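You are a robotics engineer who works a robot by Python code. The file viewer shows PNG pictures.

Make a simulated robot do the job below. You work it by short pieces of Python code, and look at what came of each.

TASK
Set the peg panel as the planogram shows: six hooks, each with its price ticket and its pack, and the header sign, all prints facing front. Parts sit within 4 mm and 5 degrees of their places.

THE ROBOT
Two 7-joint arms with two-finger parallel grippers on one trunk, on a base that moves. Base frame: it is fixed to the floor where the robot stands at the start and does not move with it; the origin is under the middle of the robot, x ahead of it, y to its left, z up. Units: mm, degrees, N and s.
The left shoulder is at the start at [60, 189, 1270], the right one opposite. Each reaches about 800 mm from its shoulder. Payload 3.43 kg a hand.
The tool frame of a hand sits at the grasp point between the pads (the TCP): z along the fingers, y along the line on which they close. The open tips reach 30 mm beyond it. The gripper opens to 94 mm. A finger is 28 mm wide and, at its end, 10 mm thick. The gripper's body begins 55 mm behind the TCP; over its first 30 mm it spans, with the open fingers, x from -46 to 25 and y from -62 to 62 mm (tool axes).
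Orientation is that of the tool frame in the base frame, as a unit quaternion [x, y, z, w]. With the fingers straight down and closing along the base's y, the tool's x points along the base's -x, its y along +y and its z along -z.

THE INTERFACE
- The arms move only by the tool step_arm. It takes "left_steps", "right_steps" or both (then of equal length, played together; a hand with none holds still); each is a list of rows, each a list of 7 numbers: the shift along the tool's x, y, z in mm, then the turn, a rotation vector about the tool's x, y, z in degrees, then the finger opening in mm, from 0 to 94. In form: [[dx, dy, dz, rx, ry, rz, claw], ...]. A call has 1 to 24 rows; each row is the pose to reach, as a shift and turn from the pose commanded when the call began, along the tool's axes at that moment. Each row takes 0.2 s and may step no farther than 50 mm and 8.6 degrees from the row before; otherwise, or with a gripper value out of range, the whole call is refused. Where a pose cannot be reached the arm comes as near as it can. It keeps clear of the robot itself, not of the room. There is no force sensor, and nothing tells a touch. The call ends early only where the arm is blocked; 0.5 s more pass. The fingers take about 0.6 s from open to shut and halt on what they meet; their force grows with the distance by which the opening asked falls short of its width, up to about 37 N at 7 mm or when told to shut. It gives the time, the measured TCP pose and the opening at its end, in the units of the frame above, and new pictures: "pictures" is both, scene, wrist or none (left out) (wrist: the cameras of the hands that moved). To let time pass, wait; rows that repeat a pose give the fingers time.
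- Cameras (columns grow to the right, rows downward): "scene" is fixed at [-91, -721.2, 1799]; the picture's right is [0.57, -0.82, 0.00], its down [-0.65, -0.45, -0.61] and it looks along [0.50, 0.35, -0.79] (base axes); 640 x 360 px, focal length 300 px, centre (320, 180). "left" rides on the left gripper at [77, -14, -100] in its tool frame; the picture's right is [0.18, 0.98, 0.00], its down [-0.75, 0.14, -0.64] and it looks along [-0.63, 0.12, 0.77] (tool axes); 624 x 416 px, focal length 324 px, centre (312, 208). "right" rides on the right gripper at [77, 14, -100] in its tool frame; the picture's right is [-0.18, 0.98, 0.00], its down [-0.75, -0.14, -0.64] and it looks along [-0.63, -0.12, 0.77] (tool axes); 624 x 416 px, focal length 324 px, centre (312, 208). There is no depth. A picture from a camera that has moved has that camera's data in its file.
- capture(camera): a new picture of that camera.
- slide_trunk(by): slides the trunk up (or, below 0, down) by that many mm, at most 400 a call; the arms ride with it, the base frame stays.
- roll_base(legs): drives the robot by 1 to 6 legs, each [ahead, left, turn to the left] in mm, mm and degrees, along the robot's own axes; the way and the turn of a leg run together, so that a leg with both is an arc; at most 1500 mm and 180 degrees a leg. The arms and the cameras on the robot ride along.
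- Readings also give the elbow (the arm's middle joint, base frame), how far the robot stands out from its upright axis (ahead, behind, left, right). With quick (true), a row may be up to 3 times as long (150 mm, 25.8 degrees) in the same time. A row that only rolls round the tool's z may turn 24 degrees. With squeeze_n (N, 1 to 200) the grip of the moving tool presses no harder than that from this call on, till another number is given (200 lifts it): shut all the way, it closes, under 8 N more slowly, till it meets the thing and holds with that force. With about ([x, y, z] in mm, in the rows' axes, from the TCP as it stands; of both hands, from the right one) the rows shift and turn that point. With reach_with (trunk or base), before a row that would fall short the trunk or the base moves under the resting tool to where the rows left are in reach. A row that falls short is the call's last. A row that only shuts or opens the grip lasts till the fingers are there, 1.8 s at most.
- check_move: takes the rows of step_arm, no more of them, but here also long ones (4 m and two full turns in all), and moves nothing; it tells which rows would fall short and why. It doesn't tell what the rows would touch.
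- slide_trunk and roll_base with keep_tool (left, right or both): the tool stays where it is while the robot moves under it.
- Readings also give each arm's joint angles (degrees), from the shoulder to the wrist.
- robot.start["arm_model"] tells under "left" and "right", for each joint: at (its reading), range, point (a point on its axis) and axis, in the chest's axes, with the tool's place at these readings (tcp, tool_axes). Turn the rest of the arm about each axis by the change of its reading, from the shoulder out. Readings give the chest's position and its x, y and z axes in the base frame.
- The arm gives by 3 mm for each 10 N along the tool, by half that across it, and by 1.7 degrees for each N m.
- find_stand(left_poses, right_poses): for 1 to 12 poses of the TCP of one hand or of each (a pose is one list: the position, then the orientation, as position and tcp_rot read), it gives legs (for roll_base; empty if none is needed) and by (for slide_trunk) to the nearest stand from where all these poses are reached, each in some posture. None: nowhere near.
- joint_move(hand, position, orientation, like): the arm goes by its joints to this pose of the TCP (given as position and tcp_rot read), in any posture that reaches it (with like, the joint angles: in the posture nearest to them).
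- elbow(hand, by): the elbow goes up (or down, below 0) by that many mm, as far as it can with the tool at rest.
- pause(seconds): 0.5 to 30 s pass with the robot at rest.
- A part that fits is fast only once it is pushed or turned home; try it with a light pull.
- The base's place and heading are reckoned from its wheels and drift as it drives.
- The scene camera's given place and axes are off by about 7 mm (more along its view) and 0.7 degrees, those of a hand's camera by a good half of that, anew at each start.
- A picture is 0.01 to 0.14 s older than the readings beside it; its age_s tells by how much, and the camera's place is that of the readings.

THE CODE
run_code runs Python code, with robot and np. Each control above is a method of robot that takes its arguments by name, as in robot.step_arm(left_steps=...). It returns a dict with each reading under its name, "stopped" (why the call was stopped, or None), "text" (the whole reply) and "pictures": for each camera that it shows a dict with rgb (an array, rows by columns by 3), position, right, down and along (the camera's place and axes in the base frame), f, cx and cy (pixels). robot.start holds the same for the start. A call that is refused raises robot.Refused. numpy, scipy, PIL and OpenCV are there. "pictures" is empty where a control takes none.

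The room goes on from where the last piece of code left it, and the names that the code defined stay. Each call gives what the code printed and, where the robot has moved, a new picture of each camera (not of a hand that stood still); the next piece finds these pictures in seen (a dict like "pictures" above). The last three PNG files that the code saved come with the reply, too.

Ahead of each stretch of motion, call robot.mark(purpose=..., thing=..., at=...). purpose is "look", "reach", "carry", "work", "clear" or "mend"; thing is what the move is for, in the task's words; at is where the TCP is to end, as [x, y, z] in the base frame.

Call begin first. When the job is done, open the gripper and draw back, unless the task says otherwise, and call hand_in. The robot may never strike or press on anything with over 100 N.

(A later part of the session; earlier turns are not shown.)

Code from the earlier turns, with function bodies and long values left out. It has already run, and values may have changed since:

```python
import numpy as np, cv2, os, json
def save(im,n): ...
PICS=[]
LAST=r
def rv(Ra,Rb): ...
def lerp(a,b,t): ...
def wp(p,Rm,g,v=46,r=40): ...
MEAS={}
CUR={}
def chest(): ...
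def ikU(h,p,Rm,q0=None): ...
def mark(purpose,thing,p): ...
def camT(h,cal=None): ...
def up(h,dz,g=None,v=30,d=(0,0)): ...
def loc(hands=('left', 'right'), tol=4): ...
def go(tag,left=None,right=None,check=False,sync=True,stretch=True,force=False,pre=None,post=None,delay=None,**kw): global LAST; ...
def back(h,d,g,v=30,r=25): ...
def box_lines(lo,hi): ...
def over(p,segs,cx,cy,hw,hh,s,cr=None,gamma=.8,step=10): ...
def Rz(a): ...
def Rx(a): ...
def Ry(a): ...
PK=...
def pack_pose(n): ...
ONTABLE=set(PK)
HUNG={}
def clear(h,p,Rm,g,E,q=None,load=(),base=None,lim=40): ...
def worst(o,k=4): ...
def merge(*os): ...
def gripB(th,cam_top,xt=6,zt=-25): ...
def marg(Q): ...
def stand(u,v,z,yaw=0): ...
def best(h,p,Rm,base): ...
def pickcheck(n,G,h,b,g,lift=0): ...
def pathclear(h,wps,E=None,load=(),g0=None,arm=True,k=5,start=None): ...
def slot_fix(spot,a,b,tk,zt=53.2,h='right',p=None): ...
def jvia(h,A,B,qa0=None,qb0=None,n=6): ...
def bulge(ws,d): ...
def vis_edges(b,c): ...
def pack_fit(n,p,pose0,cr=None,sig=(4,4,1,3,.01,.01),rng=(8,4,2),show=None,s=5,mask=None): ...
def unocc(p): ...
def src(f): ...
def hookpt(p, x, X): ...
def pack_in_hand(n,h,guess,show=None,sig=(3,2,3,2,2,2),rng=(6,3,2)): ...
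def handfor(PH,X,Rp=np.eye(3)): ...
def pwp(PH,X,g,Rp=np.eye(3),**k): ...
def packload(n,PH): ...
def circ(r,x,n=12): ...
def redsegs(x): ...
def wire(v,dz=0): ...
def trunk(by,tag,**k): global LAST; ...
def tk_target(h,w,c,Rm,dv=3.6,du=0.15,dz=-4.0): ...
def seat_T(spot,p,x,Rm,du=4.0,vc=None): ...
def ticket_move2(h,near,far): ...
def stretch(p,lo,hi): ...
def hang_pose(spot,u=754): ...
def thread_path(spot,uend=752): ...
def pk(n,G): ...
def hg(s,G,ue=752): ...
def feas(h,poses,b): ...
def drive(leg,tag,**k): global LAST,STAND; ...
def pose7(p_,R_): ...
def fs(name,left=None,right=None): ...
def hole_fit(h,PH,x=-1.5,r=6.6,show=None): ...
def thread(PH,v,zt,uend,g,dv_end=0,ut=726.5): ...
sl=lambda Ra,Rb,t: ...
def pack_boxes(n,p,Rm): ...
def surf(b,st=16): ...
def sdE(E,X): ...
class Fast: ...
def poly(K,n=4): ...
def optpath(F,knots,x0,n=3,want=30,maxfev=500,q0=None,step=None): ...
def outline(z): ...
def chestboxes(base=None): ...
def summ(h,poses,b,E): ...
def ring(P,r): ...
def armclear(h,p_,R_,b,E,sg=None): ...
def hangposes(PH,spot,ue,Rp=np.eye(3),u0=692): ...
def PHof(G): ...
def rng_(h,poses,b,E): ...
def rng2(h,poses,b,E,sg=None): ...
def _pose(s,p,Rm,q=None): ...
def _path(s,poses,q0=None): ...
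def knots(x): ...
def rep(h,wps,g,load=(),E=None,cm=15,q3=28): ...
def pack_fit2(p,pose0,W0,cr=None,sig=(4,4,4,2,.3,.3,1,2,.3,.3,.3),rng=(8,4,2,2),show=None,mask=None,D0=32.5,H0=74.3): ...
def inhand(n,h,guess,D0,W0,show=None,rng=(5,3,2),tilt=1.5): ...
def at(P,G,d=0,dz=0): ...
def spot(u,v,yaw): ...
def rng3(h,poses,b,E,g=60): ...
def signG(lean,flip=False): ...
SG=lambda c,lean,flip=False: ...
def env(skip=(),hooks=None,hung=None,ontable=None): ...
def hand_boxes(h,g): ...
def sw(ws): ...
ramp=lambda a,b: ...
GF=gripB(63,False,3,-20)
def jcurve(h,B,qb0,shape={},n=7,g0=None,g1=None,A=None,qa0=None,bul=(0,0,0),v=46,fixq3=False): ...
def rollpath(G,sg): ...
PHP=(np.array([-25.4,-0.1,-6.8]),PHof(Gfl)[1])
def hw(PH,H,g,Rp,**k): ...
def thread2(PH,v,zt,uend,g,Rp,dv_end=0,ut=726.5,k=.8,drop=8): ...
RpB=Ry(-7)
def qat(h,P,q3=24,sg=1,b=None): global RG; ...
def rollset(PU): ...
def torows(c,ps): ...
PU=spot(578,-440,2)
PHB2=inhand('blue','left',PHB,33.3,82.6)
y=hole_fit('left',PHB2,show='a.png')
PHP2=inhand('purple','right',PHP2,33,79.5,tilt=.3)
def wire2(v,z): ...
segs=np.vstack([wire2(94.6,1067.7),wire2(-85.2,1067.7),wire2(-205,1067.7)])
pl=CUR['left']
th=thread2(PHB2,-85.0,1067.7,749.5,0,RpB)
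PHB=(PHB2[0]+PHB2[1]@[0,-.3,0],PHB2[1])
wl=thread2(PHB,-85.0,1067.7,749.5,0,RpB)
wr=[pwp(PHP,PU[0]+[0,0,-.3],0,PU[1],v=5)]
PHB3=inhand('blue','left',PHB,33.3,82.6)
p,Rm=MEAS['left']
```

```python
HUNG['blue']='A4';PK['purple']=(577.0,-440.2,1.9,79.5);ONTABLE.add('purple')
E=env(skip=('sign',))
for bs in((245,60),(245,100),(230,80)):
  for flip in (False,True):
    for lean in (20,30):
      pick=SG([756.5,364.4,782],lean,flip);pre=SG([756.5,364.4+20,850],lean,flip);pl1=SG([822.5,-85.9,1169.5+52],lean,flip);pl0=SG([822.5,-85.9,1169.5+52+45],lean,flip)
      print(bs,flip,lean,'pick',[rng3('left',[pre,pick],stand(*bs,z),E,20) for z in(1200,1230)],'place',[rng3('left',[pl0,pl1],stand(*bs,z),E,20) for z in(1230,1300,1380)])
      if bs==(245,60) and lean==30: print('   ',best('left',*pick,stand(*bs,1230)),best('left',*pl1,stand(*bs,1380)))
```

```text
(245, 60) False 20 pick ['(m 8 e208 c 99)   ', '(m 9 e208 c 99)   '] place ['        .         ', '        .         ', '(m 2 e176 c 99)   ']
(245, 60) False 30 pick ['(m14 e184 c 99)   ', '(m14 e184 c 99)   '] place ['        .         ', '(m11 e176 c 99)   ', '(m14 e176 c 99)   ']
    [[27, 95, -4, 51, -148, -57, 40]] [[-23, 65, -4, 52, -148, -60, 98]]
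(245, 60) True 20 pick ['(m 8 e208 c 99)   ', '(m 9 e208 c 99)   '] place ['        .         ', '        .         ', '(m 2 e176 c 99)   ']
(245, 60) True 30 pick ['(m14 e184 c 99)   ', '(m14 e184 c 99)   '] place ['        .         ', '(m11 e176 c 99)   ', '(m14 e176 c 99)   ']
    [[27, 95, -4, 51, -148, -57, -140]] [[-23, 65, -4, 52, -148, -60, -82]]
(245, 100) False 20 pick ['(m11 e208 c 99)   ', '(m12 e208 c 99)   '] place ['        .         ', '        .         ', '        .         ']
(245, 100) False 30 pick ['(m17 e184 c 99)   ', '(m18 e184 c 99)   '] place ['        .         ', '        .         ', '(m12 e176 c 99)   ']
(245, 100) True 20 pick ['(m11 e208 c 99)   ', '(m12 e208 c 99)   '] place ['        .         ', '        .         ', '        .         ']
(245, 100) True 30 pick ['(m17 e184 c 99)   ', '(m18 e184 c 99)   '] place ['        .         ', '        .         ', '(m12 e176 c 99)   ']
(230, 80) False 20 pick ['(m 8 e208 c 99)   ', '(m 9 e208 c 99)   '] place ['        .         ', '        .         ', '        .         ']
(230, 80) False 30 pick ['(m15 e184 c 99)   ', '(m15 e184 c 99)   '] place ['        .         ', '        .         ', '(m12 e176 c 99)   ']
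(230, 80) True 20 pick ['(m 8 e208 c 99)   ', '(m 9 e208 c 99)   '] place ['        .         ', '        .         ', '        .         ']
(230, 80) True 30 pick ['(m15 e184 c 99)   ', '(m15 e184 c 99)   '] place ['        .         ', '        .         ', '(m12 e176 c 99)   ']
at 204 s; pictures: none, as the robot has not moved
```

```python
p,Rm=MEAS['left'];w0=wp(p+72*np.array([-np.cos(.06),-np.sin(.06),0]),Rm,94,v=26,r=20)
BL=(np.array([560,90,1010.]),signG(30))
print(best('left',*BL,chest()))
wl=[w0]+jcurve('left',BL,[27,40,20,100,-130,-45,20],A=(w0['p'],w0['R']),g0=94,g1=40,n=6,bul=(-25,0,10))
rep('left',wl,94)
PU=pack_pose('purple');BR=at(PU,GF,50,25)
w1=back('right',72,54)
r2=lambda t:np.interp(t,[0,.3,.5,1],[0,1,1,0])
qa=ikU('right',w1['p'],w1['R'],LAST['right_joint angles'])[0];qb=ikU('right',*BR,[10,88,28,108,-15,-104,-10])[0];print(qa,qb)
s5=qa[4]/(qa[4]-qb[4])
wr=[w1]+jcurve('right',BR,qb,{4:lambda t:np.interp(t,[0,.3,.6,1],[0,s5,s5,1]),5:lambda t:np.interp(t,[0,.3,1],[0,.17,1])},A=(w1['p'],w1['R']),g0=54,g1=92,n=10,bul=(-10,0,125))
rep('right',wr,80)
go('t',left=wl,right=wr,pre={'left':94,'right':54},check=True)
```

```text
[[35, 53, -8, 109, 32, 50, -152], [35, 51, -4, 107, -148, -50, 28]]
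qa [-14.  29.  34. 118.  20. -64.   2.] qb [  35.   41.   15.   96. -149.  -51.   29.] 0.0
[ 718  -87 1042] [('blue', 3), ('A4holder', 17)] [-11, 35, 28, 109, 19, -55, -1]
[ 693  -88 1042] [('blue', 7), ('orange', 28)] [-12, 34, 28, 115, 19, -59, 0]
[ 666  -91 1043] [('blue', 34), ('orange', 40)] [-13, 33, 28, 121, 19, -64, 2]
[ 668 -103 1050] [('blue', 36), ('orange', 38)] [-11, 33, 28, 121, 8, -65, 4]
[ 676 -115 1057] [('A4lowwire', 16), ('blue', 21)] [-7, 32, 28, 120, -4, -64, 5]
[ 679 -123 1064] [('A4lowwire', 2), ('blue', 16)] [-3, 31, 28, 119, -16, -64, 7]
[ 679 -127 1070] [('A4lowwire', 0), ('blue', 12)] [1, 31, 28, 117, -28, -62, 8]
[ 675 -128 1074] [('A4lowwire', 5), ('A4holder', 10)] [5, 30, 28, 115, -41, -61, 9]
[ 667 -123 1074] [('A4lowwire', 8), ('A4holder', 8)] [9, 30, 28, 113, -53, -60, 11]
[ 658 -113 1073] [('A4holder', 9), ('A4lowwire', 10)] [13, 30, 28, 111, -66, -58, 13]
[ 646  -97 1067] [('A4lowwire', 14), ('A4holder', 16)] [16, 30, 28, 108, -79, -57, 16]
[ 633  -78 1060] [('A4lowwire', 27), ('A4holder', 27)] [20, 31, 28, 105, -91, -55, 19]
[ 620  -52 1051] [('A4holder', 46), ('A4lowwire', 49)] [24, 31, 28, 101, -104, -54, 21]
[ 605  -22 1040] [('A1holder', 66), ('blue', 67)] [27, 32, 28, 98, -116, -54, 24]
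[ 591   12 1030] [('A1holder', 68), ('A1ticket', 71)] [30, 33, 28, 94, -127, -53, 27]
[ 576   50 1020] [('A1holder', 78), ('A1ticket', 80)] [33, 34, 28, 91, -139, -53, 29]
[ 564   79 1013] [('chestplate', 84), ('column', 84)] [35, 35, 28, 88, -147, -53, 30]
[ 560   90 1010] [('chestplate', 84), ('column', 84)] [35, 35, 28, 87, -149, -53, 31]
[-29.24  65.53  42.94  54.23 -50.33  55.   161.14] [  12.84   87.25   30.59  110.49  -13.8  -109.97  -11.54]
qa [-29.  66.  43.  54. -50.  55. 161.] qb [  13.   87.   31.  110.  -14. -110.  -12.] 0.0
[ 577 -418  781] [('purple', 20), ('planobase', 24)] [-24, 74, 40, 53, -58, 51, 164]
[ 577 -398  801] [('purple', 20), ('plano', 36)] [-26, 75, 28, 65, -56, 51, 167]
[ 566 -378  822] [('purple', 14), ('purpletab', 33)] [-29, 71, 28, 69, -51, 51, 163]
[ 538 -379  822] [('purple', 2), ('purpletab', 15)] [-27, 68, 28, 74, -44, 46, 157]
[ 510 -380  823] [('purple', 5), ('purpletab', 25)] [-26, 66, 28, 79, -37, 42, 149]
[ 482 -378  826] [('purple', 29), ('rail', 43)] [-24, 64, 28, 84, -29, 38, 140]
[ 456 -374  831] [('rail', 36), ('purple', 57)] [-21, 61, 28, 90, -19, 33, 130]
[ 431 -369  837] [('rail', 41), ('table', 66)] [-19, 59, 28, 96, -8, 27, 119]
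[ 421 -369  839] [('rail', 44), ('table', 69)] [-16, 57, 28, 102, -1, 18, 106]
[ 427 -374  835] [('rail', 44), ('table', 69)] [-14, 57, 28, 106, -2, 9, 99]
[ 434 -380  831] [('rail', 44), ('table', 69)] [-13, 54, 32, 106, -9, 2, 99]
[ 441 -386  828] [('rail', 46), ('purple', 68)] [-11, 57, 28, 112, 4, -8, 79]
[ 449 -392  825] [('rail', 48), ('purple', 60)] [-9, 57, 28, 114, 2, -16, 74]
[ 456 -399  823] [('rail', 49), ('purple', 52)] [-7, 58, 28, 116, 2, -25, 66]
[ 464 -405  821] [('purple', 44), ('rail', 50)] [-5, 60, 28, 118, 1, -34, 59]
[ 471 -410  819] [('purple', 38), ('rail', 51)] [-3, 62, 28, 119, 0, -43, 53]
[ 477 -414  818] [('purple', 35), ('rail', 53)] [-2, 64, 28, 120, -1, -51, 46]
[ 483 -417  817] [('purple', 34), ('chestplate', 48)] [0, 67, 28, 120, -3, -59, 39]
[ 489 -420  817] [('purple', 32), ('chestplate', 43)] [2, 70, 28, 120, -4, -67, 32]
[ 494 -422  817] [('purple', 31), ('chestplate', 41)] [3, 73, 28, 119, -6, -74, 25]
[ 499 -425  819] [('purple', 32), ('chestplate', 41)] [5, 76, 28, 119, -7, -82, 17]
[ 503 -429  822] [('purple', 33), ('chestplate', 44)] [7, 79, 28, 117, -8, -90, 10]
[ 506 -432  825] [('purple', 31), ('purpletab', 44)] [9, 82, 28, 116, -10, -97, 3]
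[ 507 -437  830] [('purple', 33), ('purpletab', 42)] [10, 86, 28, 114, -11, -104, -4]
[ 508 -441  834] [('purple', 35), ('purpletab', 43)] [12, 88, 28, 113, -13, -109, -9]
[ 509 -442  836] [('purple', 35), ('purpletab', 44)] [13, 89, 28, 112, -14, -111, -12]
t 27 rows: right hand would fall short: row 14 (row 14: joint 3 at its end (1 is at the shoulder); short by 10.0 mm and 8.0 degrees; another posture of the arm reaches the last pose; with reach_with the robot looks for a place from which the rows are in reach)
at 204 s; pictures: scene
```

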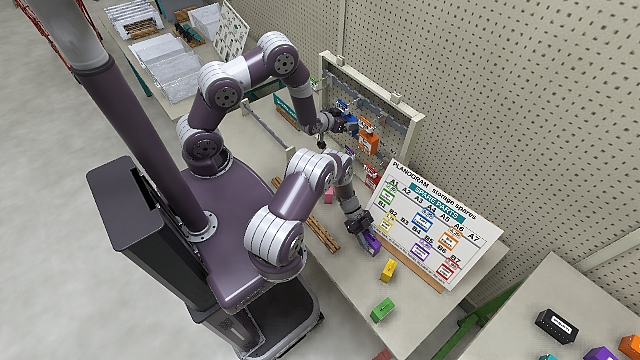

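```python
p,Rm=MEAS['left'];w0=wp(p+85*np.array([-np.cos(.06),-np.sin(.06),0]),Rm,94,v=28,r=20)
js=jcurve('left',BL,[35,40,20,100,-148,-50,28],A=(w0['p'],w0['R']),g0=94,g1=40,n=5)
for k,w in enumerate(js):
    t=(k+1)/5;w['p']=w0['p']+(BL[0]-w0['p'])*np.array([t**.6,t**1.3,t])
wl=[w0]+js
rep('left',wl,94)
BR=at(PU,GF,45,28)
w1=back('right',88,54);w1['R']=w1['R']@Rx(0)
qa=ikU('right',w1['p'],w1['R'],LAST['right_joint angles'])[0];qb=ikU('right',*BR,[10,88,28,108,-15,-104,-10])[0]
s5=qa[4]/(qa[4]-qb[4])
wr=[w1]+jcurve('right',BR,qb,{0:lambda t:np.interp(t,[0,.3,.6,1],[0,.3,.45,1]),4:lambda t:np.interp(t,[0,.3,.6,1],[0,s5,s5,1]),5:lambda t:np.interp(t,[0,.3,1],[0,.15,1])},A=(w1['p'],w1['R']),g0=54,g1=92,n=10,bul=(0,0,140))
rep('right',wr,66)
go('t',left=wl,right=wr,pre={'left':94,'right':54},check=True)
```

```text
qa [-15.  28.  35. 120.  21. -66.   3.] qb [  35.   40.   17.   95. -149.  -51.   30.] 0.0
[ 719  -87 1042] [('blue', 3), ('A4holder', 17)] [-11, 35, 28, 109, 19, -55, -1]
[ 692  -88 1042] [('blue', 8), ('orange', 28)] [-12, 34, 28, 115, 19, -59, 0]
[ 666  -90 1042] [('blue', 33), ('orange', 41)] [-14, 34, 28, 120, 20, -64, 2]
[ 640  -87 1041] [('blue', 62), ('A4holder', 64)] [-11, 34, 28, 127, 12, -71, 5]
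[ 629  -80 1039] [('blue', 73), ('A4holder', 74)] [-3, 35, 28, 130, -3, -76, 4]
[ 618  -72 1037] [('chestplate', 76), ('blue', 78)] [6, 37, 28, 130, -19, -79, 1]
[ 609  -62 1034] [('chestplate', 76), ('blue', 81)] [15, 38, 28, 129, -34, -78, -2]
[ 603  -50 1032] [('blue', 84), ('chestplate', 84)] [23, 39, 28, 126, -49, -74, -3]
[ 597  -38 1030] [('chestplate', 84), ('column', 84)] [29, 39, 28, 121, -63, -69, -2]
[ 592  -25 1027] [('chestplate', 84), ('column', 84)] [33, 39, 28, 116, -75, -65, 1]
[ 587  -11 1025] [('chestplate', 84), ('column', 84)] [36, 39, 28, 111, -87, -63, 5]
[ 583    3 1023] [('chestplate', 84), ('column', 84)] [37, 38, 28, 106, -98, -61, 10]
[ 578   17 1021] [('chestplate', 84), ('column', 84)] [38, 38, 28, 102, -108, -59, 14]
[ 574   32 1018] [('chestplate', 84), ('column', 84)] [38, 37, 28, 98, -117, -58, 18]
[ 570   46 1016] [('chestplate', 84), ('column', 84)] [38, 37, 28, 94, -126, -57, 21]
[ 567   61 1014] [('chestplate', 84), ('column', 84)] [37, 36, 28, 91, -134, -56, 24]
[ 563   75 1012] [('chestplate', 84), ('column', 84)] [37, 35, 28, 89, -142, -54, 28]
[ 561   86 1011] [('chestplate', 84), ('column', 84)] [36, 35, 28, 87, -147, -53, 30]
[ 560   90 1010] [('chestplate', 84), ('column', 84)] [35, 35, 28, 87, -149, -53, 31]
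qa [-31.  66.  37.  60. -49.  55. 162.] qb [  12.   87.   30.  111.  -13. -109.  -11.] 0.0
[ 577 -418  781] [('purple', 13), ('planobase', 24)] [-24, 74, 40, 53, -58, 51, 164]
[ 577 -398  801] [('purple', 13), ('purpletab', 29)] [-26, 75, 28, 65, -56, 51, 167]
[ 575 -376  823] [('purple', 18), ('purpletab', 35)] [-29, 71, 28, 67, -52, 52, 165]
[ 553 -368  836] [('purple', 19), ('purpletab', 27)] [-29, 67, 28, 72, -45, 50, 159]
[ 526 -372  839] [('purple', 15), ('purpletab', 24)] [-28, 65, 28, 77, -39, 47, 151]
[ 499 -374  844] [('purple', 31), ('purpletab', 44)] [-26, 62, 28, 82, -31, 43, 143]
[ 472 -372  851] [('purple', 57), ('rail', 59)] [-24, 60, 28, 87, -23, 40, 134]
[ 447 -369  859] [('rail', 64), ('purple', 83)] [-21, 57, 28, 93, -13, 36, 124]
[ 425 -364  866] [('rail', 72), ('chestplate', 84)] [-18, 54, 28, 99, -3, 30, 112]
[ 425 -365  864] [('rail', 72), ('chestplate', 84)] [-17, 53, 28, 104, -1, 22, 104]
[ 431 -366  860] [('rail', 70), ('chestplate', 84)] [-16, 52, 28, 107, -1, 15, 97]
[ 437 -368  856] [('rail', 70), ('chestplate', 84)] [-16, 52, 28, 110, -3, 7, 92]
[ 444 -369  852] [('rail', 69), ('chestplate', 84)] [-15, 42, 44, 102, -8, 3, 91]
[ 451 -371  848] [('rail', 69), ('purple', 78)] [-14, 52, 28, 114, 2, -9, 73]
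[ 459 -373  844] [('rail', 69), ('purple', 72)] [-13, 53, 28, 116, 2, -17, 67]
[ 466 -375  841] [('rail', 65), ('purple', 68)] [-12, 55, 28, 118, 1, -26, 61]
[ 474 -379  838] [('rail', 59), ('purple', 64)] [-11, 57, 28, 119, 0, -34, 55]
[ 481 -385  835] [('rail', 56), ('purple', 56)] [-8, 59, 28, 120, -1, -43, 48]
[ 489 -391  832] [('purple', 50), ('chestplate', 55)] [-6, 62, 28, 121, -2, -52, 40]
[ 495 -397  830] [('purple', 45), ('chestplate', 47)] [-4, 65, 28, 121, -4, -61, 33]
[ 501 -403  828] [('purple', 41), ('chestplate', 42)] [-1, 69, 28, 120, -5, -70, 26]
[ 506 -410  828] [('purple', 33), ('chestplate', 40)] [1, 73, 28, 120, -6, -79, 19]
[ 510 -417  828] [('purple', 28), ('purpletab', 39)] [4, 77, 28, 118, -8, -87, 11]
[ 512 -424  830] [('purple', 27), ('purpletab', 33)] [6, 81, 28, 117, -9, -95, 4]
[ 513 -433  833] [('purple', 30), ('purpletab', 32)] [9, 84, 28, 115, -10, -103, -3]
[ 513 -440  835] [('purple', 31), ('purpletab', 36)] [11, 87, 28, 113, -12, -108, -9]
[ 513 -442  836] [('purple', 31), ('purpletab', 38)] [12, 88, 28, 112, -13, -110, -11]
t 28 rows: every row is in reach
at 204 s; pictures: scene
```

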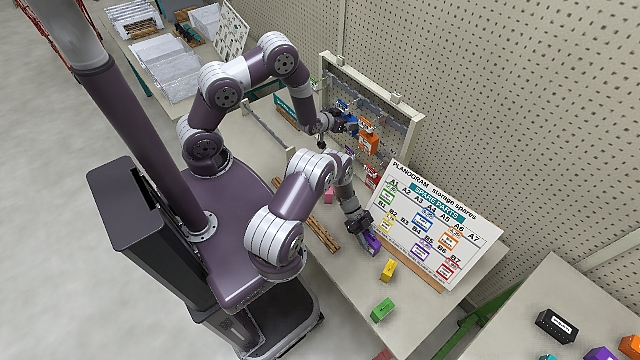

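```python
mark('reach','purple pack (drawer pulls)',wr[-1]['p'])
go('pu_pre',left=wl,right=wr,pre={'left':94,'right':54})
pr=CUR['right']
PUm=pack_fit2(pr,PU,79.5,sig=(4,4,.5,3,.1,.1,.3,.5,.2,.3,.3),mask=unocc(pr),D0=33.3,show='a.png');print(PUm[0],rv(np.eye(3),PUm[1]))
```

```text
28 rows, t 211.6
pu_pre {'left': 158, 'right': 159}
  left meas [ 559.31   89.48 1009.45] -cmd [-0.69 -0.52 -0.55] rot [0.08 0.02 0.03] grip 39.8 q [35.9, 39.3, 16.5, 95.8, -149.0, -51.4, 29.5]
  right meas [ 513.52 -442.5   839.14] -cmd [ 0.31 -0.18  2.79] rot [-0.28  0.12  0.35] grip 90.0 q [12.9, 50.9, 85.9, 71.9, -13.4, -90.7, -6.7]
edges 44 med res 0.02 sd [0.99 0.13 0.12 0.95 0.11 0.09 0.3  0.43 0.2  0.22 0.18]
shift [0.6  0.13 1.08 0.2  0.04 0.01] D,W,H,tabW,tabH [33.28 79.6  74.3  31.95 24.01]
[ 577.6  -440.05  795.38] [0.01 0.04 2.1 ]
at 212 s; pictures: scene, right, left, a.png
```

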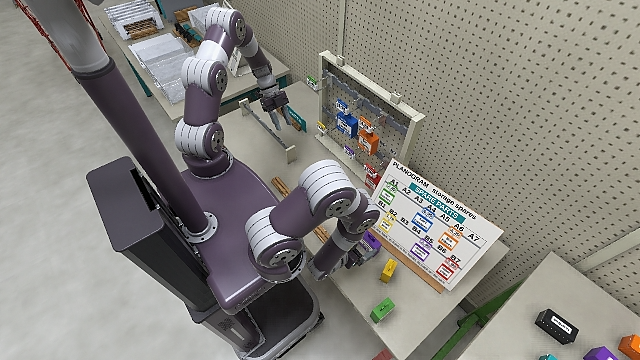

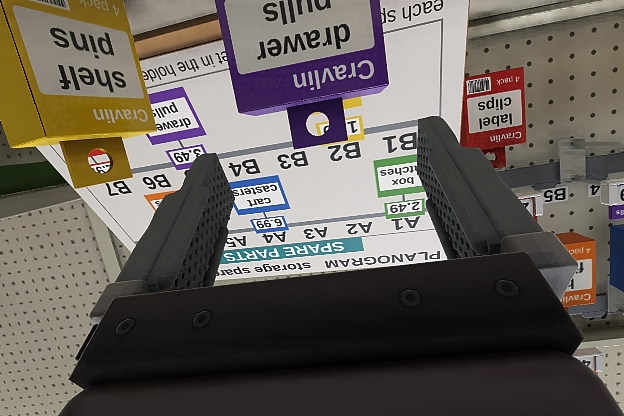

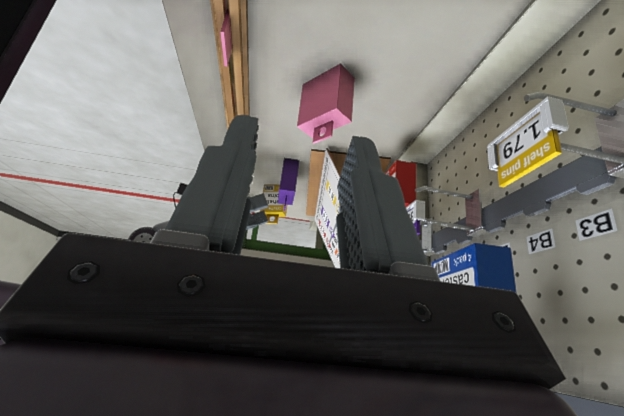

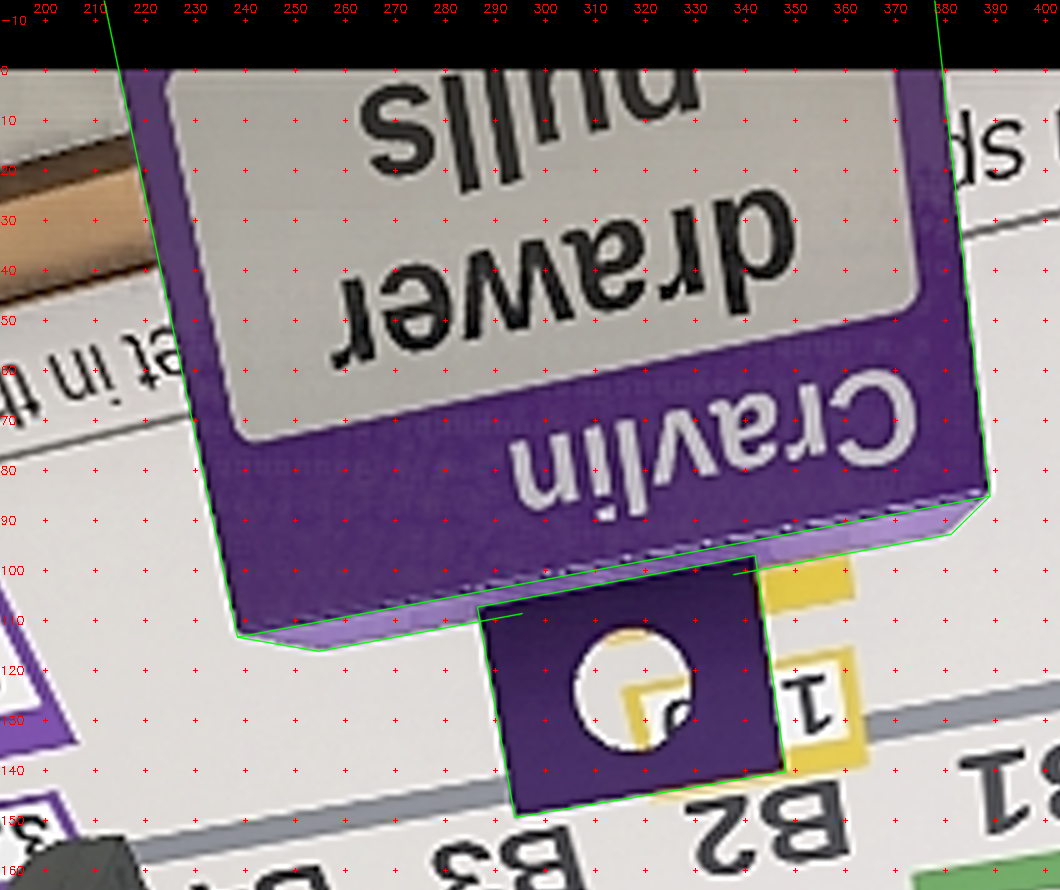

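```python
PU=(np.array([577.6,-440.05,795.0]),Rz(2.1))
wr=[wp(*at(PU,GF,25,10),93,v=30),wp(*at(PU,GF),93,v=16)]
rep('right',wr,93)
mark('reach','purple pack (drawer pulls)',wr[-1]['p'])
go('pu_grip2',right=wr,post={'right':0},sync=False)
PHP=inhand('purple','right',PHof(GF),33.3,78.5,show='a.png');print(PHof(GF)[0])
```

```text
[ 520 -442  829] [('purple', 23), ('chestplate', 36)] [12, 57, 80, 72, -12, -91, -6]
[ 534 -442  809] [('purple', 7), ('purpletab', 32)] [10, 67, 68, 75, -11, -93, -6]
[ 546 -441  796] [('purple', 5), ('table', 26)] [9, 90, 28, 101, -10, -101, -7]
[ 554 -441  789] [('purple', 5), ('table', 19)] [9, 91, 28, 98, -9, -99, -6]
6 rows, t 213.9
pu_grip2 {'left': 160, 'right': 161}
  right meas [ 552.55 -440.75  790.32] -cmd [-1.34  0.17  1.7 ] rot [-0.02  0.18  0.37] grip 76.3 q [8.2, 63.6, 78.3, 59.3, -9.4, -83.8, -3.4]
edges 49 med res 0.16 sd [0.42 0.1  0.08 0.83 0.45 0.11 0.15 0.19 0.05 0.24 0.05]
shift [ 3.93 -0.17 -0.82 -0.15 -1.49 -0.58] D,W,H,tabW,tabH [33.28 80.18 74.3  31.77 24.01]
in tool [-17.51  -0.17  22.12] turn [-0.58 -1.49 -0.16]
[-16.46   0.    18.25]
at 214 s; pictures: scene, right, a.png
```

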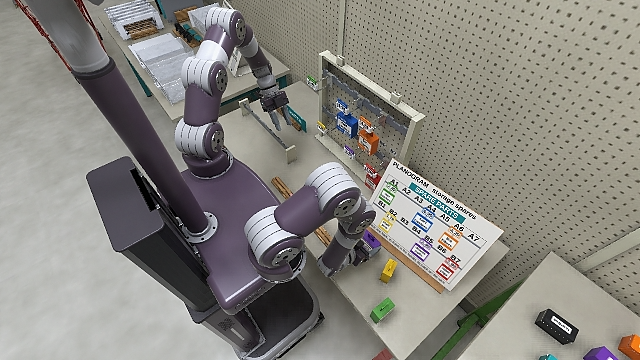

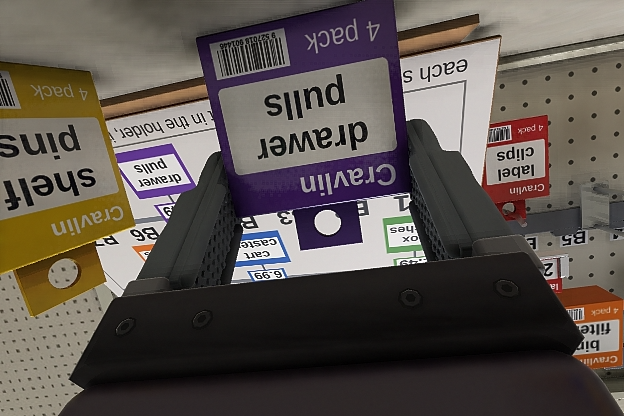

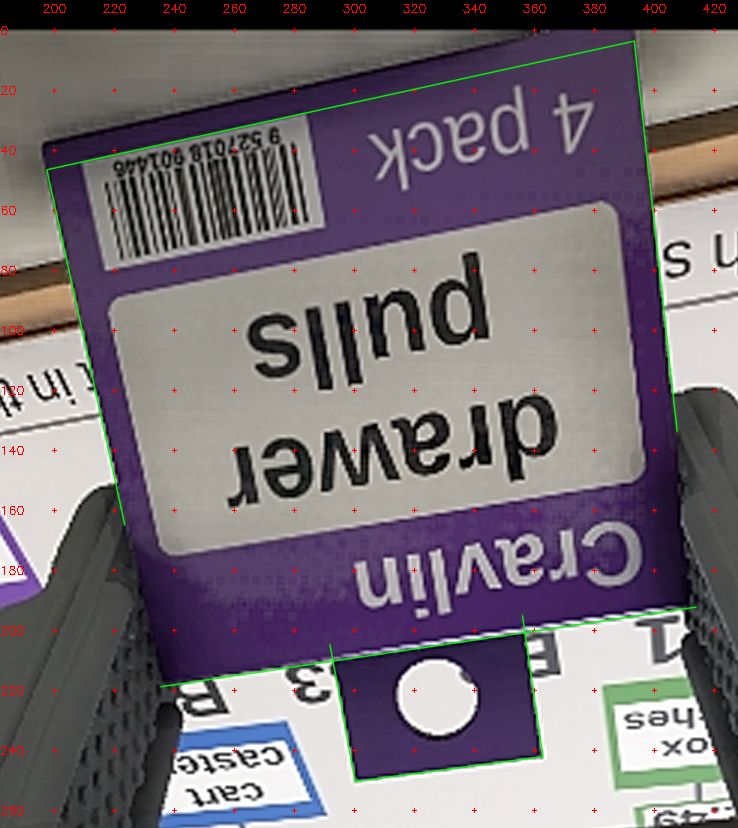

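```python
g0=(PHof(GF)[0]+[0,0,0],PHof(GF)[1])
f=unocc(CUR['right'])
for W0 in (76.5,79.5):
    P=pack_fit2(CUR['right'],(g0[0]+g0[1]@[-1.5,0,-1],g0[1]),W0,cr=camT('right'),mask=lambda X:f(X,True),D0=33.3,rng=(4,2,2),sig=(3,3,3,1,.3,.3,.15,.3,.3,.5,.05),show='a.png')
    print(P[0],rv(g0[1],P[1]));p,Rm=MEAS['right'];print(p+Rm@P[0])
```

```text
edges 53 med res 0.06 sd [0.43 0.09 0.13 0.57 0.27 0.11 0.15 0.25 0.25 0.26 0.05]
shift [ 0.37  0.3  -1.44 -0.44 -0.14 -0.49] D,W,H,tabW,tabH [33.29 76.58 74.2  30.79 24.  ]
[-13.77   0.3   18.35] [-0.49 -0.14 -0.44]
[ 575.14 -439.71  794.2 ]
edges 53 med res 0.04 sd [0.5  0.09 0.14 0.57 0.27 0.11 0.15 0.32 0.29 0.26 0.05]
shift [ 0.6   0.26 -1.38 -0.52 -0.12 -0.46] D,W,H,tabW,tabH [33.29 76.71 74.31 30.84 24.  ]
[-13.93   0.26  18.53] [-0.47 -0.12 -0.52]
[ 575.37 -439.74  794.26]
at 214 s; pictures: a.png
```

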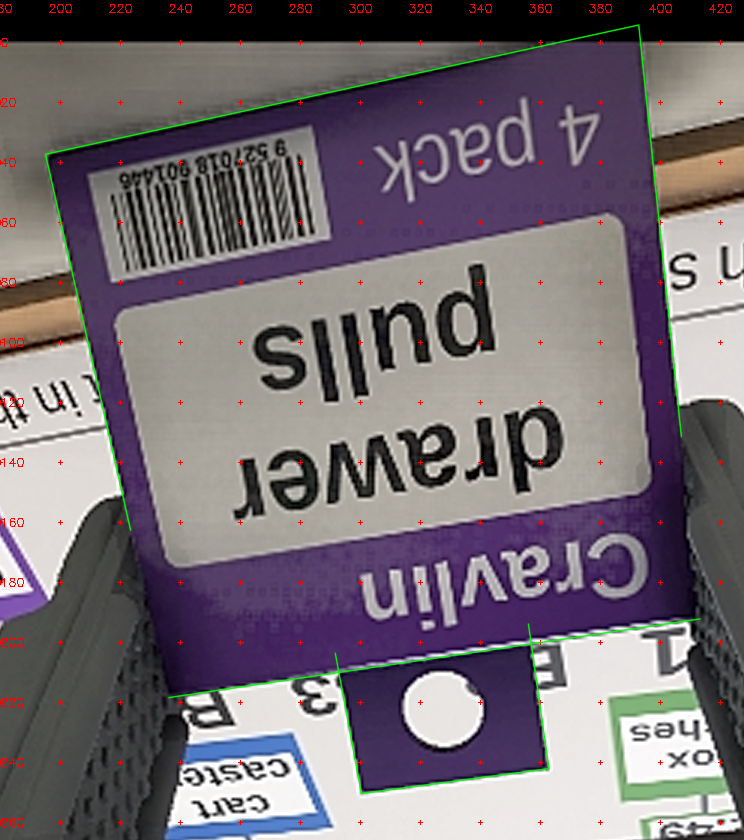

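```python
PHP=P;ONTABLE.discard('purple');E=env()
for pit in (0,-2,-4):
  for ue in (750,753):
    th=thread2(PHP,-145.5,877.5,ue,0,Ry(pit))
    print(pit,ue,worst(merge(*[clear('right',w['p'],w['R'],g,E) for w in th for g in (77,88)]),4))
RpP=np.eye(3);LP=packload('purple',PHP)
wr=[up('right',30,0,v=18),pwp(PHP,[592,-300,905],0,Rz(1),v=38,r=70),pwp(PHP,[668,-165,905],0,v=38,r=40),hw(PHP,[690,-145.5,878.5],0,RpP,v=24)]
wr[0]['r']=15
rep('right',wr,77,load=LP);go('t',right=wr+thread2(PHP,-145.5,877.5,752,0,RpP),check=True)
```

```text
0 750 [('camera', 'pinktab', -0.5), ('bump', 'B5holder', 11.1), ('camera', 'pink', 12.3), ('bump', 'B5ticket', 13.6)]
0 753 [('camera', 'pinktab', -1.5), ('bump', 'B5holder', 8.1), ('bump', 'B5ticket', 10.6), ('camera', 'pink', 11.6)]
-2 750 [('camera', 'pinktab', -1.3), ('camera', 'pink', 6.3), ('bump', 'B5holder', 12.9), ('bump', 'B5ticket', 15.4)]
-2 753 [('camera', 'pinktab', -2.3), ('camera', 'pink', 5.6), ('bump', 'B5holder', 9.9), ('bump', 'B5ticket', 12.4)]
-4 750 [('camera', 'pinktab', -2.0), ('camera', 'pink', 1.0), ('bracket', 'pinktab', 12.6), ('bump', 'B5holder', 14.5)]
-4 753 [('camera', 'pinktab', -3.1), ('camera', 'pink', 0.0), ('bracket', 'pinktab', 10.5), ('bump', 'B5holder', 11.5)]
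[ 553 -441  802] [('table', 11), ('planobase', 26)] [9, 63, 76, 64, -9, -85, -4]
[ 553 -435  822] [('table', 31), ('planobase', 35)] [6, 65, 64, 80, -7, -91, -4]
[ 557 -406  840] [('planobase', 47), ('table', 50)] [-5, 82, 28, 110, 3, -102, 2]
[ 560 -375  858] [('plano', 61), ('chestplate', 63)] [-16, 78, 28, 112, 13, -100, 9]
[ 565 -344  875] [('chestplate', 53), ('plano', 64)] [-26, 73, 28, 114, 21, -95, 14]
[ 572 -311  889] [('chestplate', 50), ('plano', 63)] [-33, 68, 28, 113, 28, -89, 16]
[ 584 -279  898] [('pink', 51), ('chestplate', 55)] [-39, 65, 28, 110, 33, -82, 14]
[ 600 -246  901] [('pinktab', 36), ('pink', 39)] [-42, 63, 28, 105, 37, -75, 11]
[ 617 -215  901] [('pinktab', 27), ('pink', 37)] [-44, 62, 28, 98, 41, -69, 7]
[ 635 -184  901] [('pinktab', 32), ('B5holder', 36)] [-46, 63, 28, 90, 45, -63, 1]
[ 651 -161  890] [('B5holder', 22), ('B5ticket', 25)] [-47, 65, 28, 82, 48, -60, -4]
[ 662 -151  872] [('B5holder', 24), ('B5lowwire', 25)] [-47, 69, 28, 75, 50, -58, -6]
[ 667 -146  863] [('B5lowwire', 20), ('B5holder', 22)] [-47, 72, 28, 71, 50, -57, -8]
t 21 rows: every row is in reach
at 214 s; pictures: scene
```

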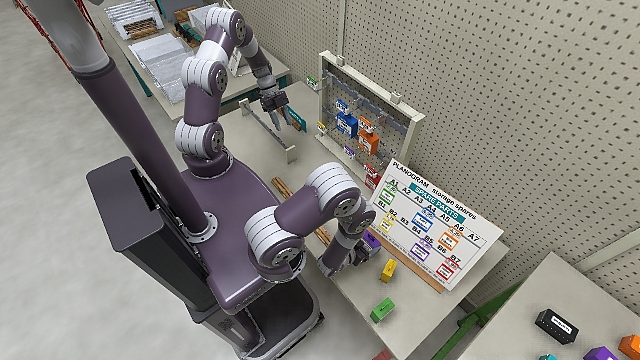

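```python
pl=CUR['left'];Pk=pack_fit2(pl,pack_pose('pink'),70,sig=(4,4,.5,3,.1,.1,.3,3,.2,.3,.3),mask=unocc(pl),D0=33.3,show='a.png');print(Pk[0],rv(np.eye(3),Pk[1]))
pl0=PICS[144] if PICS[144]['cam']=='left' else PICS[145]
Pk=pack_fit2(pl0,pack_pose('pink'),70,sig=(4,4,.5,3,.1,.1,.3,3,.2,.3,.3),D0=33.3);print(Pk[0],rv(np.eye(3),Pk[1]))
for pit in (3,5,7):
 for yw in (0,-2):
  for ue in (747,750):
    th=thread2(PHP,-145.5,877.5,ue,0,Rz(yw)@Ry(pit));ps=[lerp((a['p'],a['R'],0),(b['p'],b['R'],0),t) for a,b in zip(th[:-1],th[1:]) for t in(.5,1)]
    print(pit,yw,ue,worst(merge(*[clear('right',w[0],w[1],g,E) for w in ps for g in (77,88)]),4))
```

```text
edges 43 med res 0.23 sd [0.53 0.52 0.48 0.57 0.1  0.1  0.28 0.63 0.19 0.29 0.28]
shift [-0.45 -1.62  0.02  0.21  0.    0.  ] D,W,H,tabW,tabH [33.34 70.13 74.31 32.03 23.95]
[ 602.57 -160.62  794.32] [ -0.     0.   141.21]
edges 30 med res 0.15 sd [0.45 0.25 0.52 0.87 0.11 0.1  0.34 0.49 0.21 0.3  0.29]
shift [ 1.03 -1.41 -0.08  0.4   0.02 -0.  ] D,W,H,tabW,tabH [33.19 69.15 74.27 32.   23.96]
[ 601.29 -159.86  794.22] [ -0.03   0.01 141.4 ]
3 0 747 [('camera', 'pinktab', 4.1), ('bump', 'B5holder', 11.5), ('bump', 'B5ticket', 14.0), ('finger', 'B5holder', 18.5)]
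3 0 750 [('camera', 'pinktab', 1.8), ('bump', 'B5holder', 8.5), ('bump', 'B5ticket', 11.0), ('finger', 'B5holder', 17.0)]
3 -2 747 [('camera', 'pinktab', 7.3), ('bump', 'B5holder', 11.1), ('bump', 'B5ticket', 13.6), ('finger', 'B5holder', 18.4)]
3 -2 750 [('camera', 'pinktab', 5.0), ('bump', 'B5holder', 8.1), ('bump', 'B5ticket', 10.6), ('finger', 'B5holder', 17.1)]
5 0 747 [('camera', 'pinktab', 7.4), ('bump', 'B5holder', 9.6), ('bump', 'B5ticket', 12.1), ('finger', 'B5holder', 16.9)]
5 0 750 [('camera', 'pinktab', 5.9), ('bump', 'B5holder', 6.6), ('bump', 'B5ticket', 9.1), ('finger', 'B5holder', 15.4)]
5 -2 747 [('bump', 'B5holder', 9.3), ('camera', 'pinktab', 10.0), ('bump', 'B5ticket', 11.8), ('finger', 'B5holder', 16.9)]
5 -2 750 [('bump', 'B5holder', 6.3), ('camera', 'pinktab', 8.1), ('bump', 'B5ticket', 8.8), ('finger', 'B5holder', 15.5)]
7 0 747 [('bump', 'B5holder', 7.7), ('bump', 'B5ticket', 10.2), ('camera', 'pinktab', 12.1), ('finger', 'B5holder', 15.4)]
7 0 750 [('bump', 'B5holder', 4.7), ('bump', 'B5ticket', 7.2), ('camera', 'pinktab', 11.0), ('finger', 'B5holder', 13.9)]
7 -2 747 [('bump', 'B5holder', 7.3), ('bump', 'B5ticket', 9.8), ('camera', 'pinktab', 14.2), ('finger', 'B5holder', 15.4)]
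7 -2 750 [('bump', 'B5holder', 4.3), ('bump', 'B5ticket', 6.8), ('camera', 'pinktab', 12.7), ('finger', 'B5holder', 14.0)]
at 214 s; pictures: a.png
```

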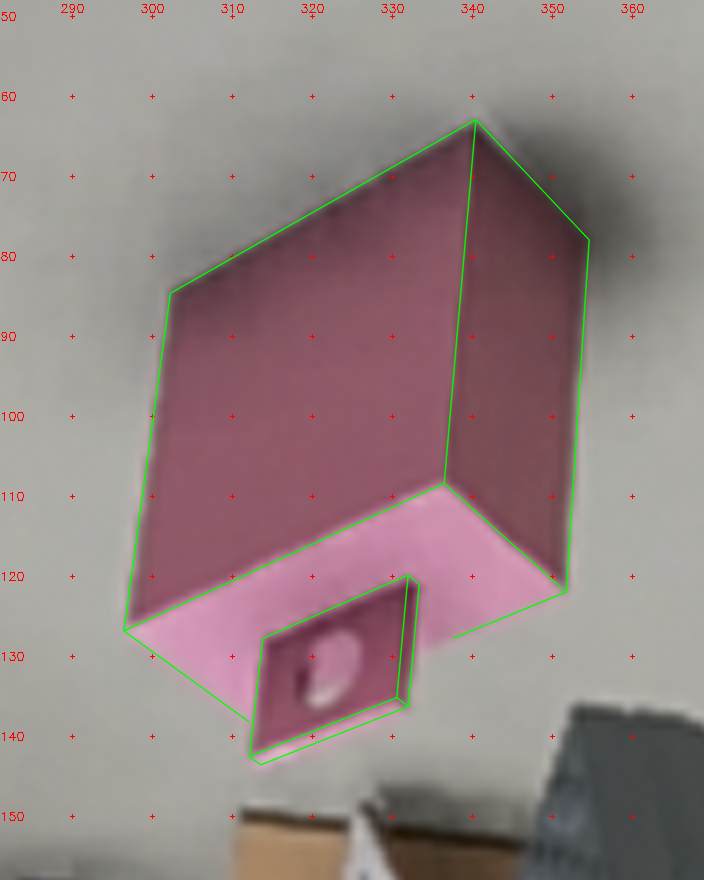

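```python
PK['pink']=(601.8,-160.3,141.3,69.6);RpP=Rz(-1)@Ry(6)
wr=[up('right',30,0,v=18),pwp(PHP,[592,-300,905],0,Rz(.5)@Ry(3),v=38,r=70),pwp(PHP,[668,-165,905],0,RpP,v=38,r=40),hw(PHP,[692,-145.5,878.5],0,RpP,v=24)]
wr[0]['r']=15
pathclear('right',wr,load=LP,g0=77)
mark('carry','purple pack (drawer pulls)',wr[-1]['p'])
go('pu_pre2',right=wr)
loc(('right',),5)
PHP2=inhand('purple','right',PHP,33.3,76.6,rng=(4,2,2),tilt=.7)
y=hole_fit('right',PHP2)
p,Rm=MEAS['right'];print('hole at',p+Rm@(PHP2[0]+PHP2[1]@[0,y[0],11.9+y[1]]),'pack rot',rv(np.eye(3),Rm@PHP2[1]))
segs=np.vstack([wire2(36,877.5),wire2(-145.5,877.5),wire2(-265,877.5)])
save(over(CUR['right'],segs,312,190,312,110,2,step=50),'a.png')
hb=[b.tf(p,Rm) for b in hand_boxes('right',77) if b.n in('camera','bracket','bump')]
bl=lambda B:np.array([[B.R@(a)+B.c,B.R@(c)+B.c] for a,c in box_lines(-B.h,B.h)])
save(over(CUR['left'],np.vstack([bl(B) for B in hb]+[segs]),330,180,130,80,5,step=20),'b.png')
```

```text
right clearance [('purple', 'table', 1.7), ('purple', 'B5lowwire', 19.0), ('purpletab', 'B5holder', 19.2), ('purple', 'B5holder', 21.6), ('purple', 'pinktab', 21.9)] end q [-46.  53.  80.  15.  71. -40. -36.]
13 rows, t 217.0
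pu_pre2 {'left': 162, 'right': 163}
  right meas [ 666.96 -143.3   865.52] -cmd [-0.67  2.21  0.41] rot [-0.33 -0.26 -0.25] grip 76.2 q [-46.2, 59.5, 46.9, 57.0, 56.2, -46.5, -15.8]
holes 163 34 34
  right loc [ 668.73 -142.79  865.55] -cmd [1.11 2.72 0.44] rot [-0.37 -0.2  -0.25] dp [1.13 0.33 0.19 0.02 0.07 0.01]
edges 53 med res 0.22 sd [0.45 0.08 0.09 0.62 0.54 0.13 0.15 0.14 0.05 0.25 0.05]
shift [-0.32  0.06 -0.09 -0.09 -0.69 -0.08] D,W,H,tabW,tabH [33.29 76.66 74.29 30.7  24.01]
in tool [-13.71   0.32  18.29] turn [-0.08 -0.69 -0.09]
edges 10 med res 0.06 sd [0.14 0.13 0.1 ]
hole offset (y,z,r) [-0.02 -0.5  -0.05]
hole at [ 692.55 -142.53  878.47] pack rot [-0.07  5.11 -0.64]
at 217 s; pictures: scene, right, a.png, b.png
```

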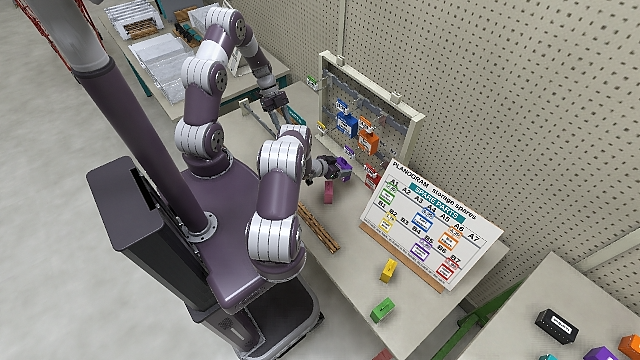

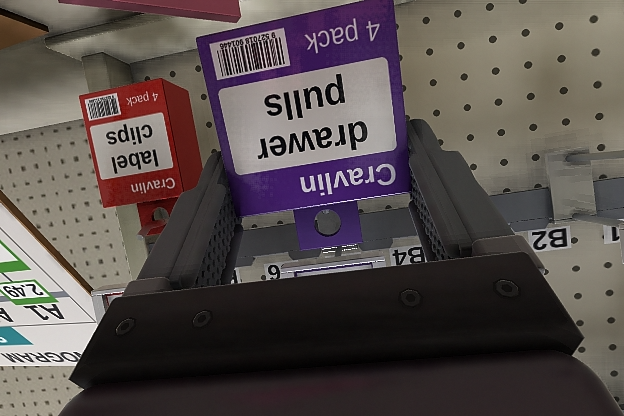

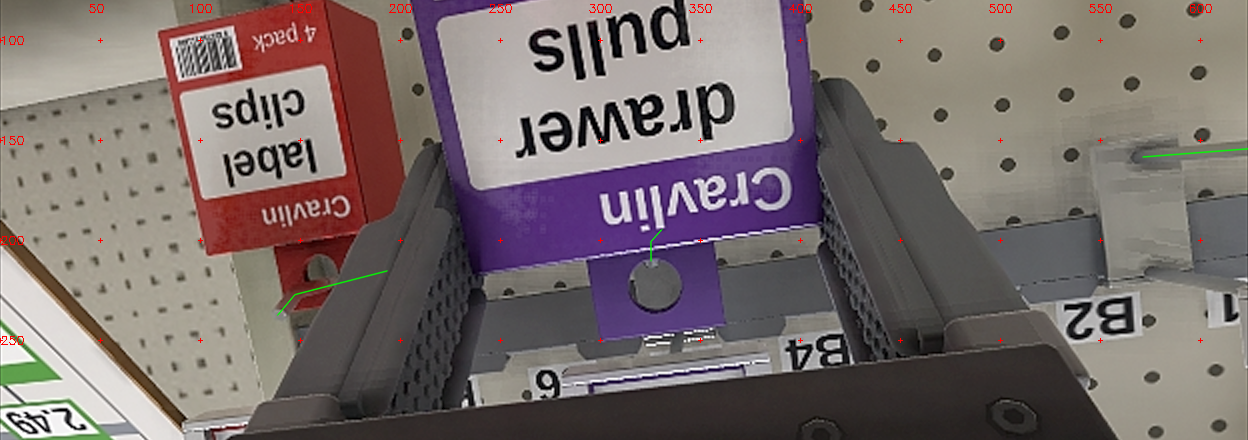

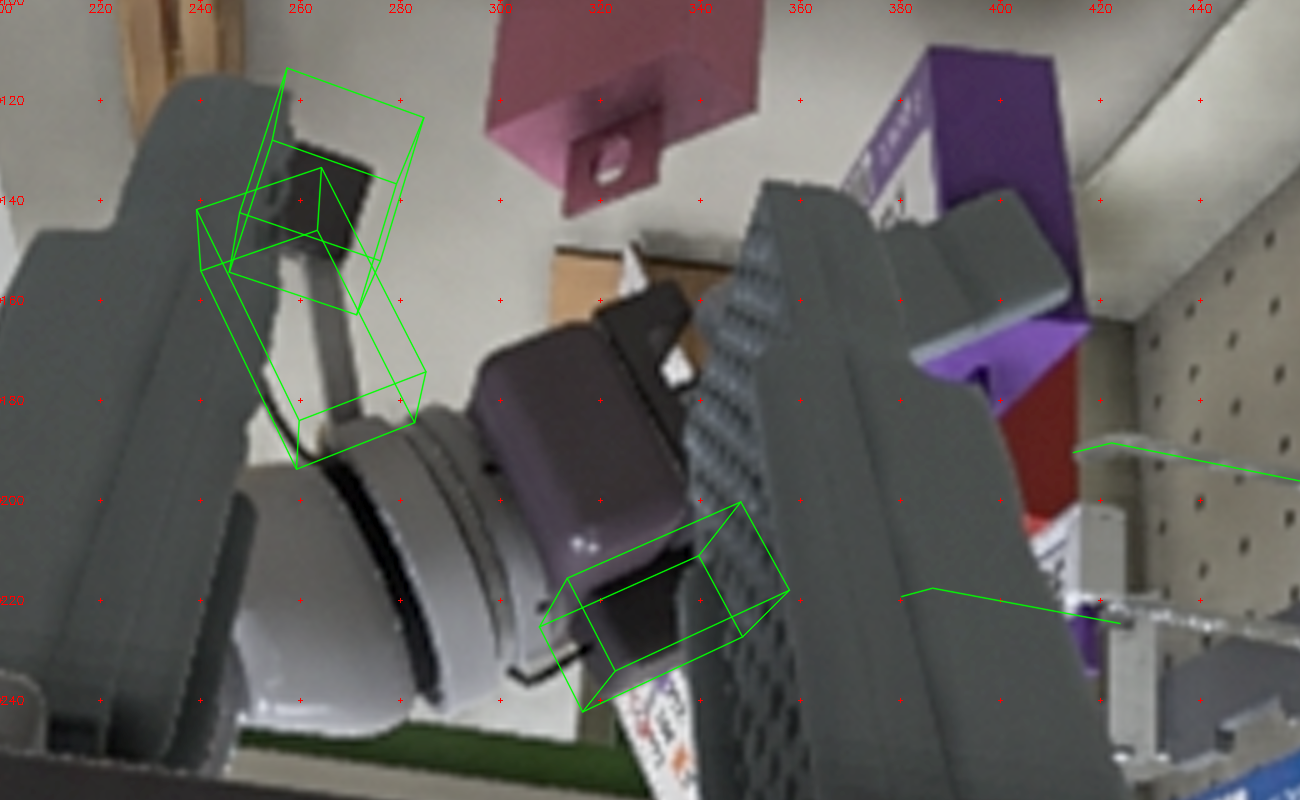

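```python
save(over(CUR['right'],wire2(-145.5,877.5),327,215,30,22,14,gamma=.6),'a.png')
PHP=(PHP2[0]+PHP2[1]@[0,0,-.4],PHP2[1]);RpP=Rz(-.7)@Ry(4.5)
wr=thread2(PHP,-145.5+1.3,877.5,750,0,RpP,drop=7.6)
mark('carry','purple pack (drawer pulls)',wr[-1]['p'])
go('pu_thr',right=wr)
PHP3=inhand('purple','right',PHP2,33.3,76.6,rng=(4,2,2),tilt=.7)
p,Rm=MEAS['right'];print('hole at',p+Rm@(PHP3[0]+PHP3[1]@[0,0,11.5]))
save(over(CUR['right'],wire2(-145.5,877.5),327,225,50,40,8),'b.png')
```

```text
9 rows, t 219.1
pu_thr {'left': 164, 'right': 165}
  right meas [ 725.56 -145.88  855.86] -cmd [-0.75 -1.45 -0.77] rot [-0.02 -0.22  0.06] grip 76.2 q [-40.6, 68.9, 39.0, 48.6, 55.2, -41.8, -21.9]
edges 53 med res 0.05 sd [0.34 0.07 0.07 0.54 0.41 0.11 0.15 0.14 0.05 0.23 0.05]
shift [ 0.25 -0.01 -0.01  0.39  0.3   0.06] D,W,H,tabW,tabH [33.3  76.7  74.29 30.81 24.  ]
in tool [-13.81   0.3   18.52] turn [0.06 0.3  0.39]
hole at [ 749.51 -145.7   869.19]
at 219 s; pictures: scene, right, a.png, b.png
```

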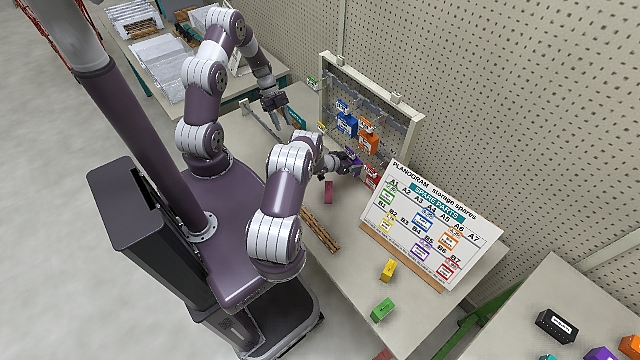

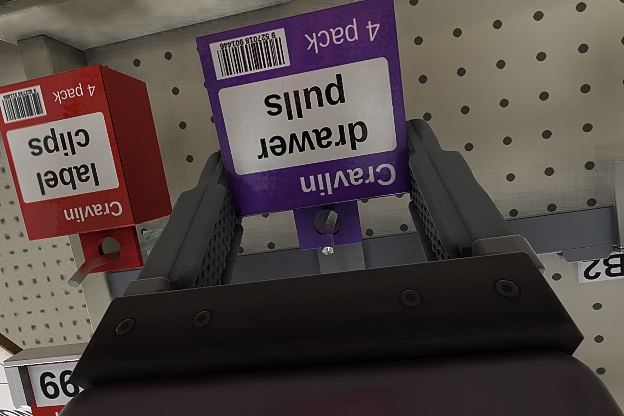

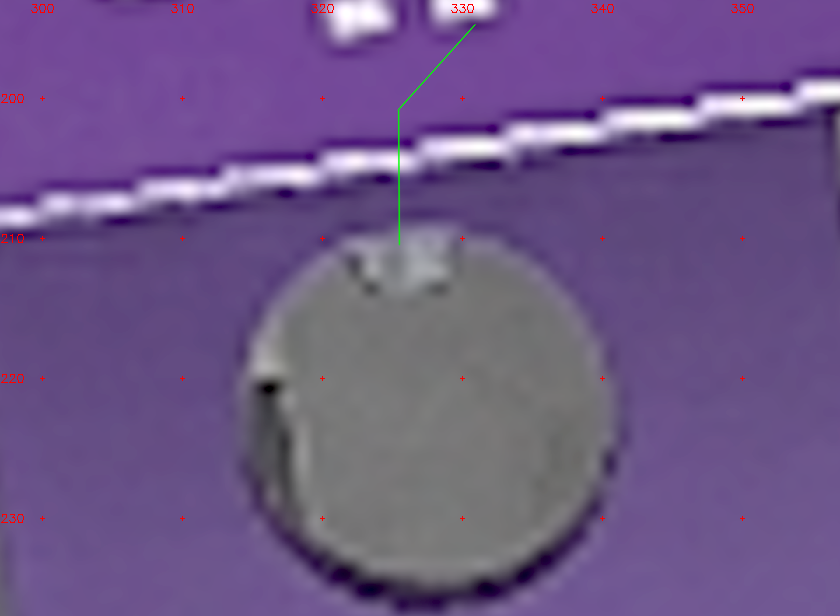

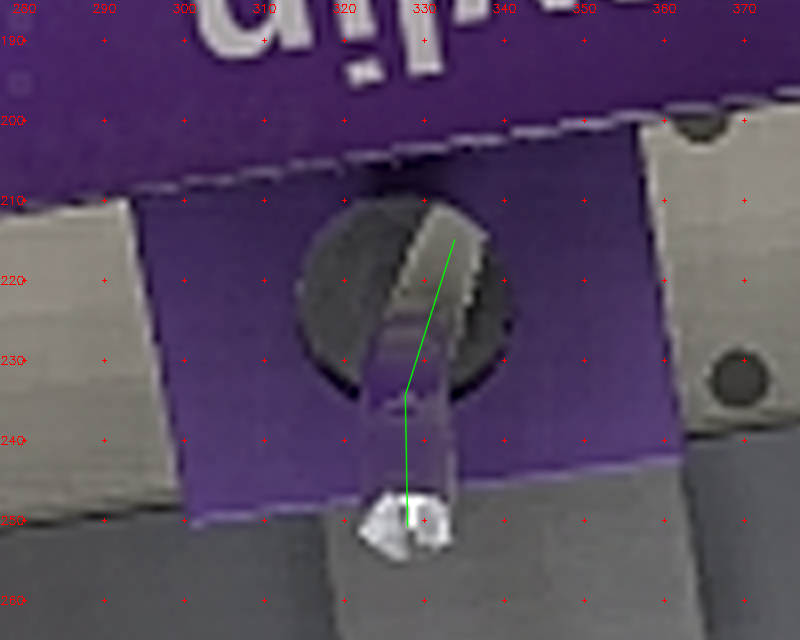

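```python
HUNG['purple']='B5';Pg=pack_pose('green');b=chest();E=env(skip=('green',))
for ct in (False,True):
  for th in (45,50,55,60):
    G=gripB(th,ct,3,-20)
    o=[]
    for pit in (0,-5,-10):
        t=thread2(PHof(G),94.6,1067.7,749,0,Ry(pit));o.append(worst(merge(*[clear('right',w['p'],w['R'],80,E) for w in t]),1))
    print(ct,th,rng3('right',[at(Pg,G,35,30),at(Pg,G),at(Pg,G,0,60)],b,E,84),best('right',*at(Pg,G),b),o)
```

```text
False 45 (m 5 e177 c 99)    [[60, 89, 4, 67, -156, -62, 11]] [[('bump', 'A1holder', -6.3)], [('bump', 'A1holder', -5.0)], [('bump', 'A1holder', -2.0)]]
False 50 (m 5 e163 c 99)    [[61, 92, 8, 56, -157, -71, 12]] [[('bump', 'A1holder', -3.1)], [('bump', 'A1holder', -0.8)], [('bump', 'A1holder', 3.6)]]
False 55 (m 5 e150 c 99)    [[62, 93, 20, 36, -157, -83, 14]] [[('bump', 'A1holder', 1.7)], [('bump', 'A1holder', 6.3)], [('bump', 'A1holder', 10.6)]]
False 60 (m 6 e136 c 99)    [[63, 102, 20, 18, -156, -96, 17]] [[('bump', 'A1holder', 9.1)], [('bump', 'A1holder', 13.3)], [('bump', 'A1holder', 17.1)]]
True 45 (m 5 e177 c 99)    [[60, 76, 40, 37, -158, -70, -166]] [[('block', 'A1holder', 0.9)], [('block', 'A1holder', 4.8)], [('block', 'A1holder', 8.3)]]
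True 50 (m 5 e163 c 99)    [[61, 83, 36, 30, -158, -78, -165]] [[('block', 'A1holder', 7.5)], [('block', 'A1holder', 11.0)], [('block', 'A1holder', 14.1)]]
True 55 (m 5 e150 c 99)    [[62, 92, 28, 26, -157, -86, -164]] [[('block', 'A1holder', 13.8)], [('block', 'A1holder', 16.8)], [('block', 'A1holder', 19.5)]]
True 60 (m 6 e136 c 99)    [[63, 102, 20, 18, -156, -96, -163]] [[('block', 'A1holder', 19.6)], [('block', 'A1holder', 22.3)], [('block', 'A1holder', 25.5)]]
at 219 s; pictures: none, as the robot has not moved
```

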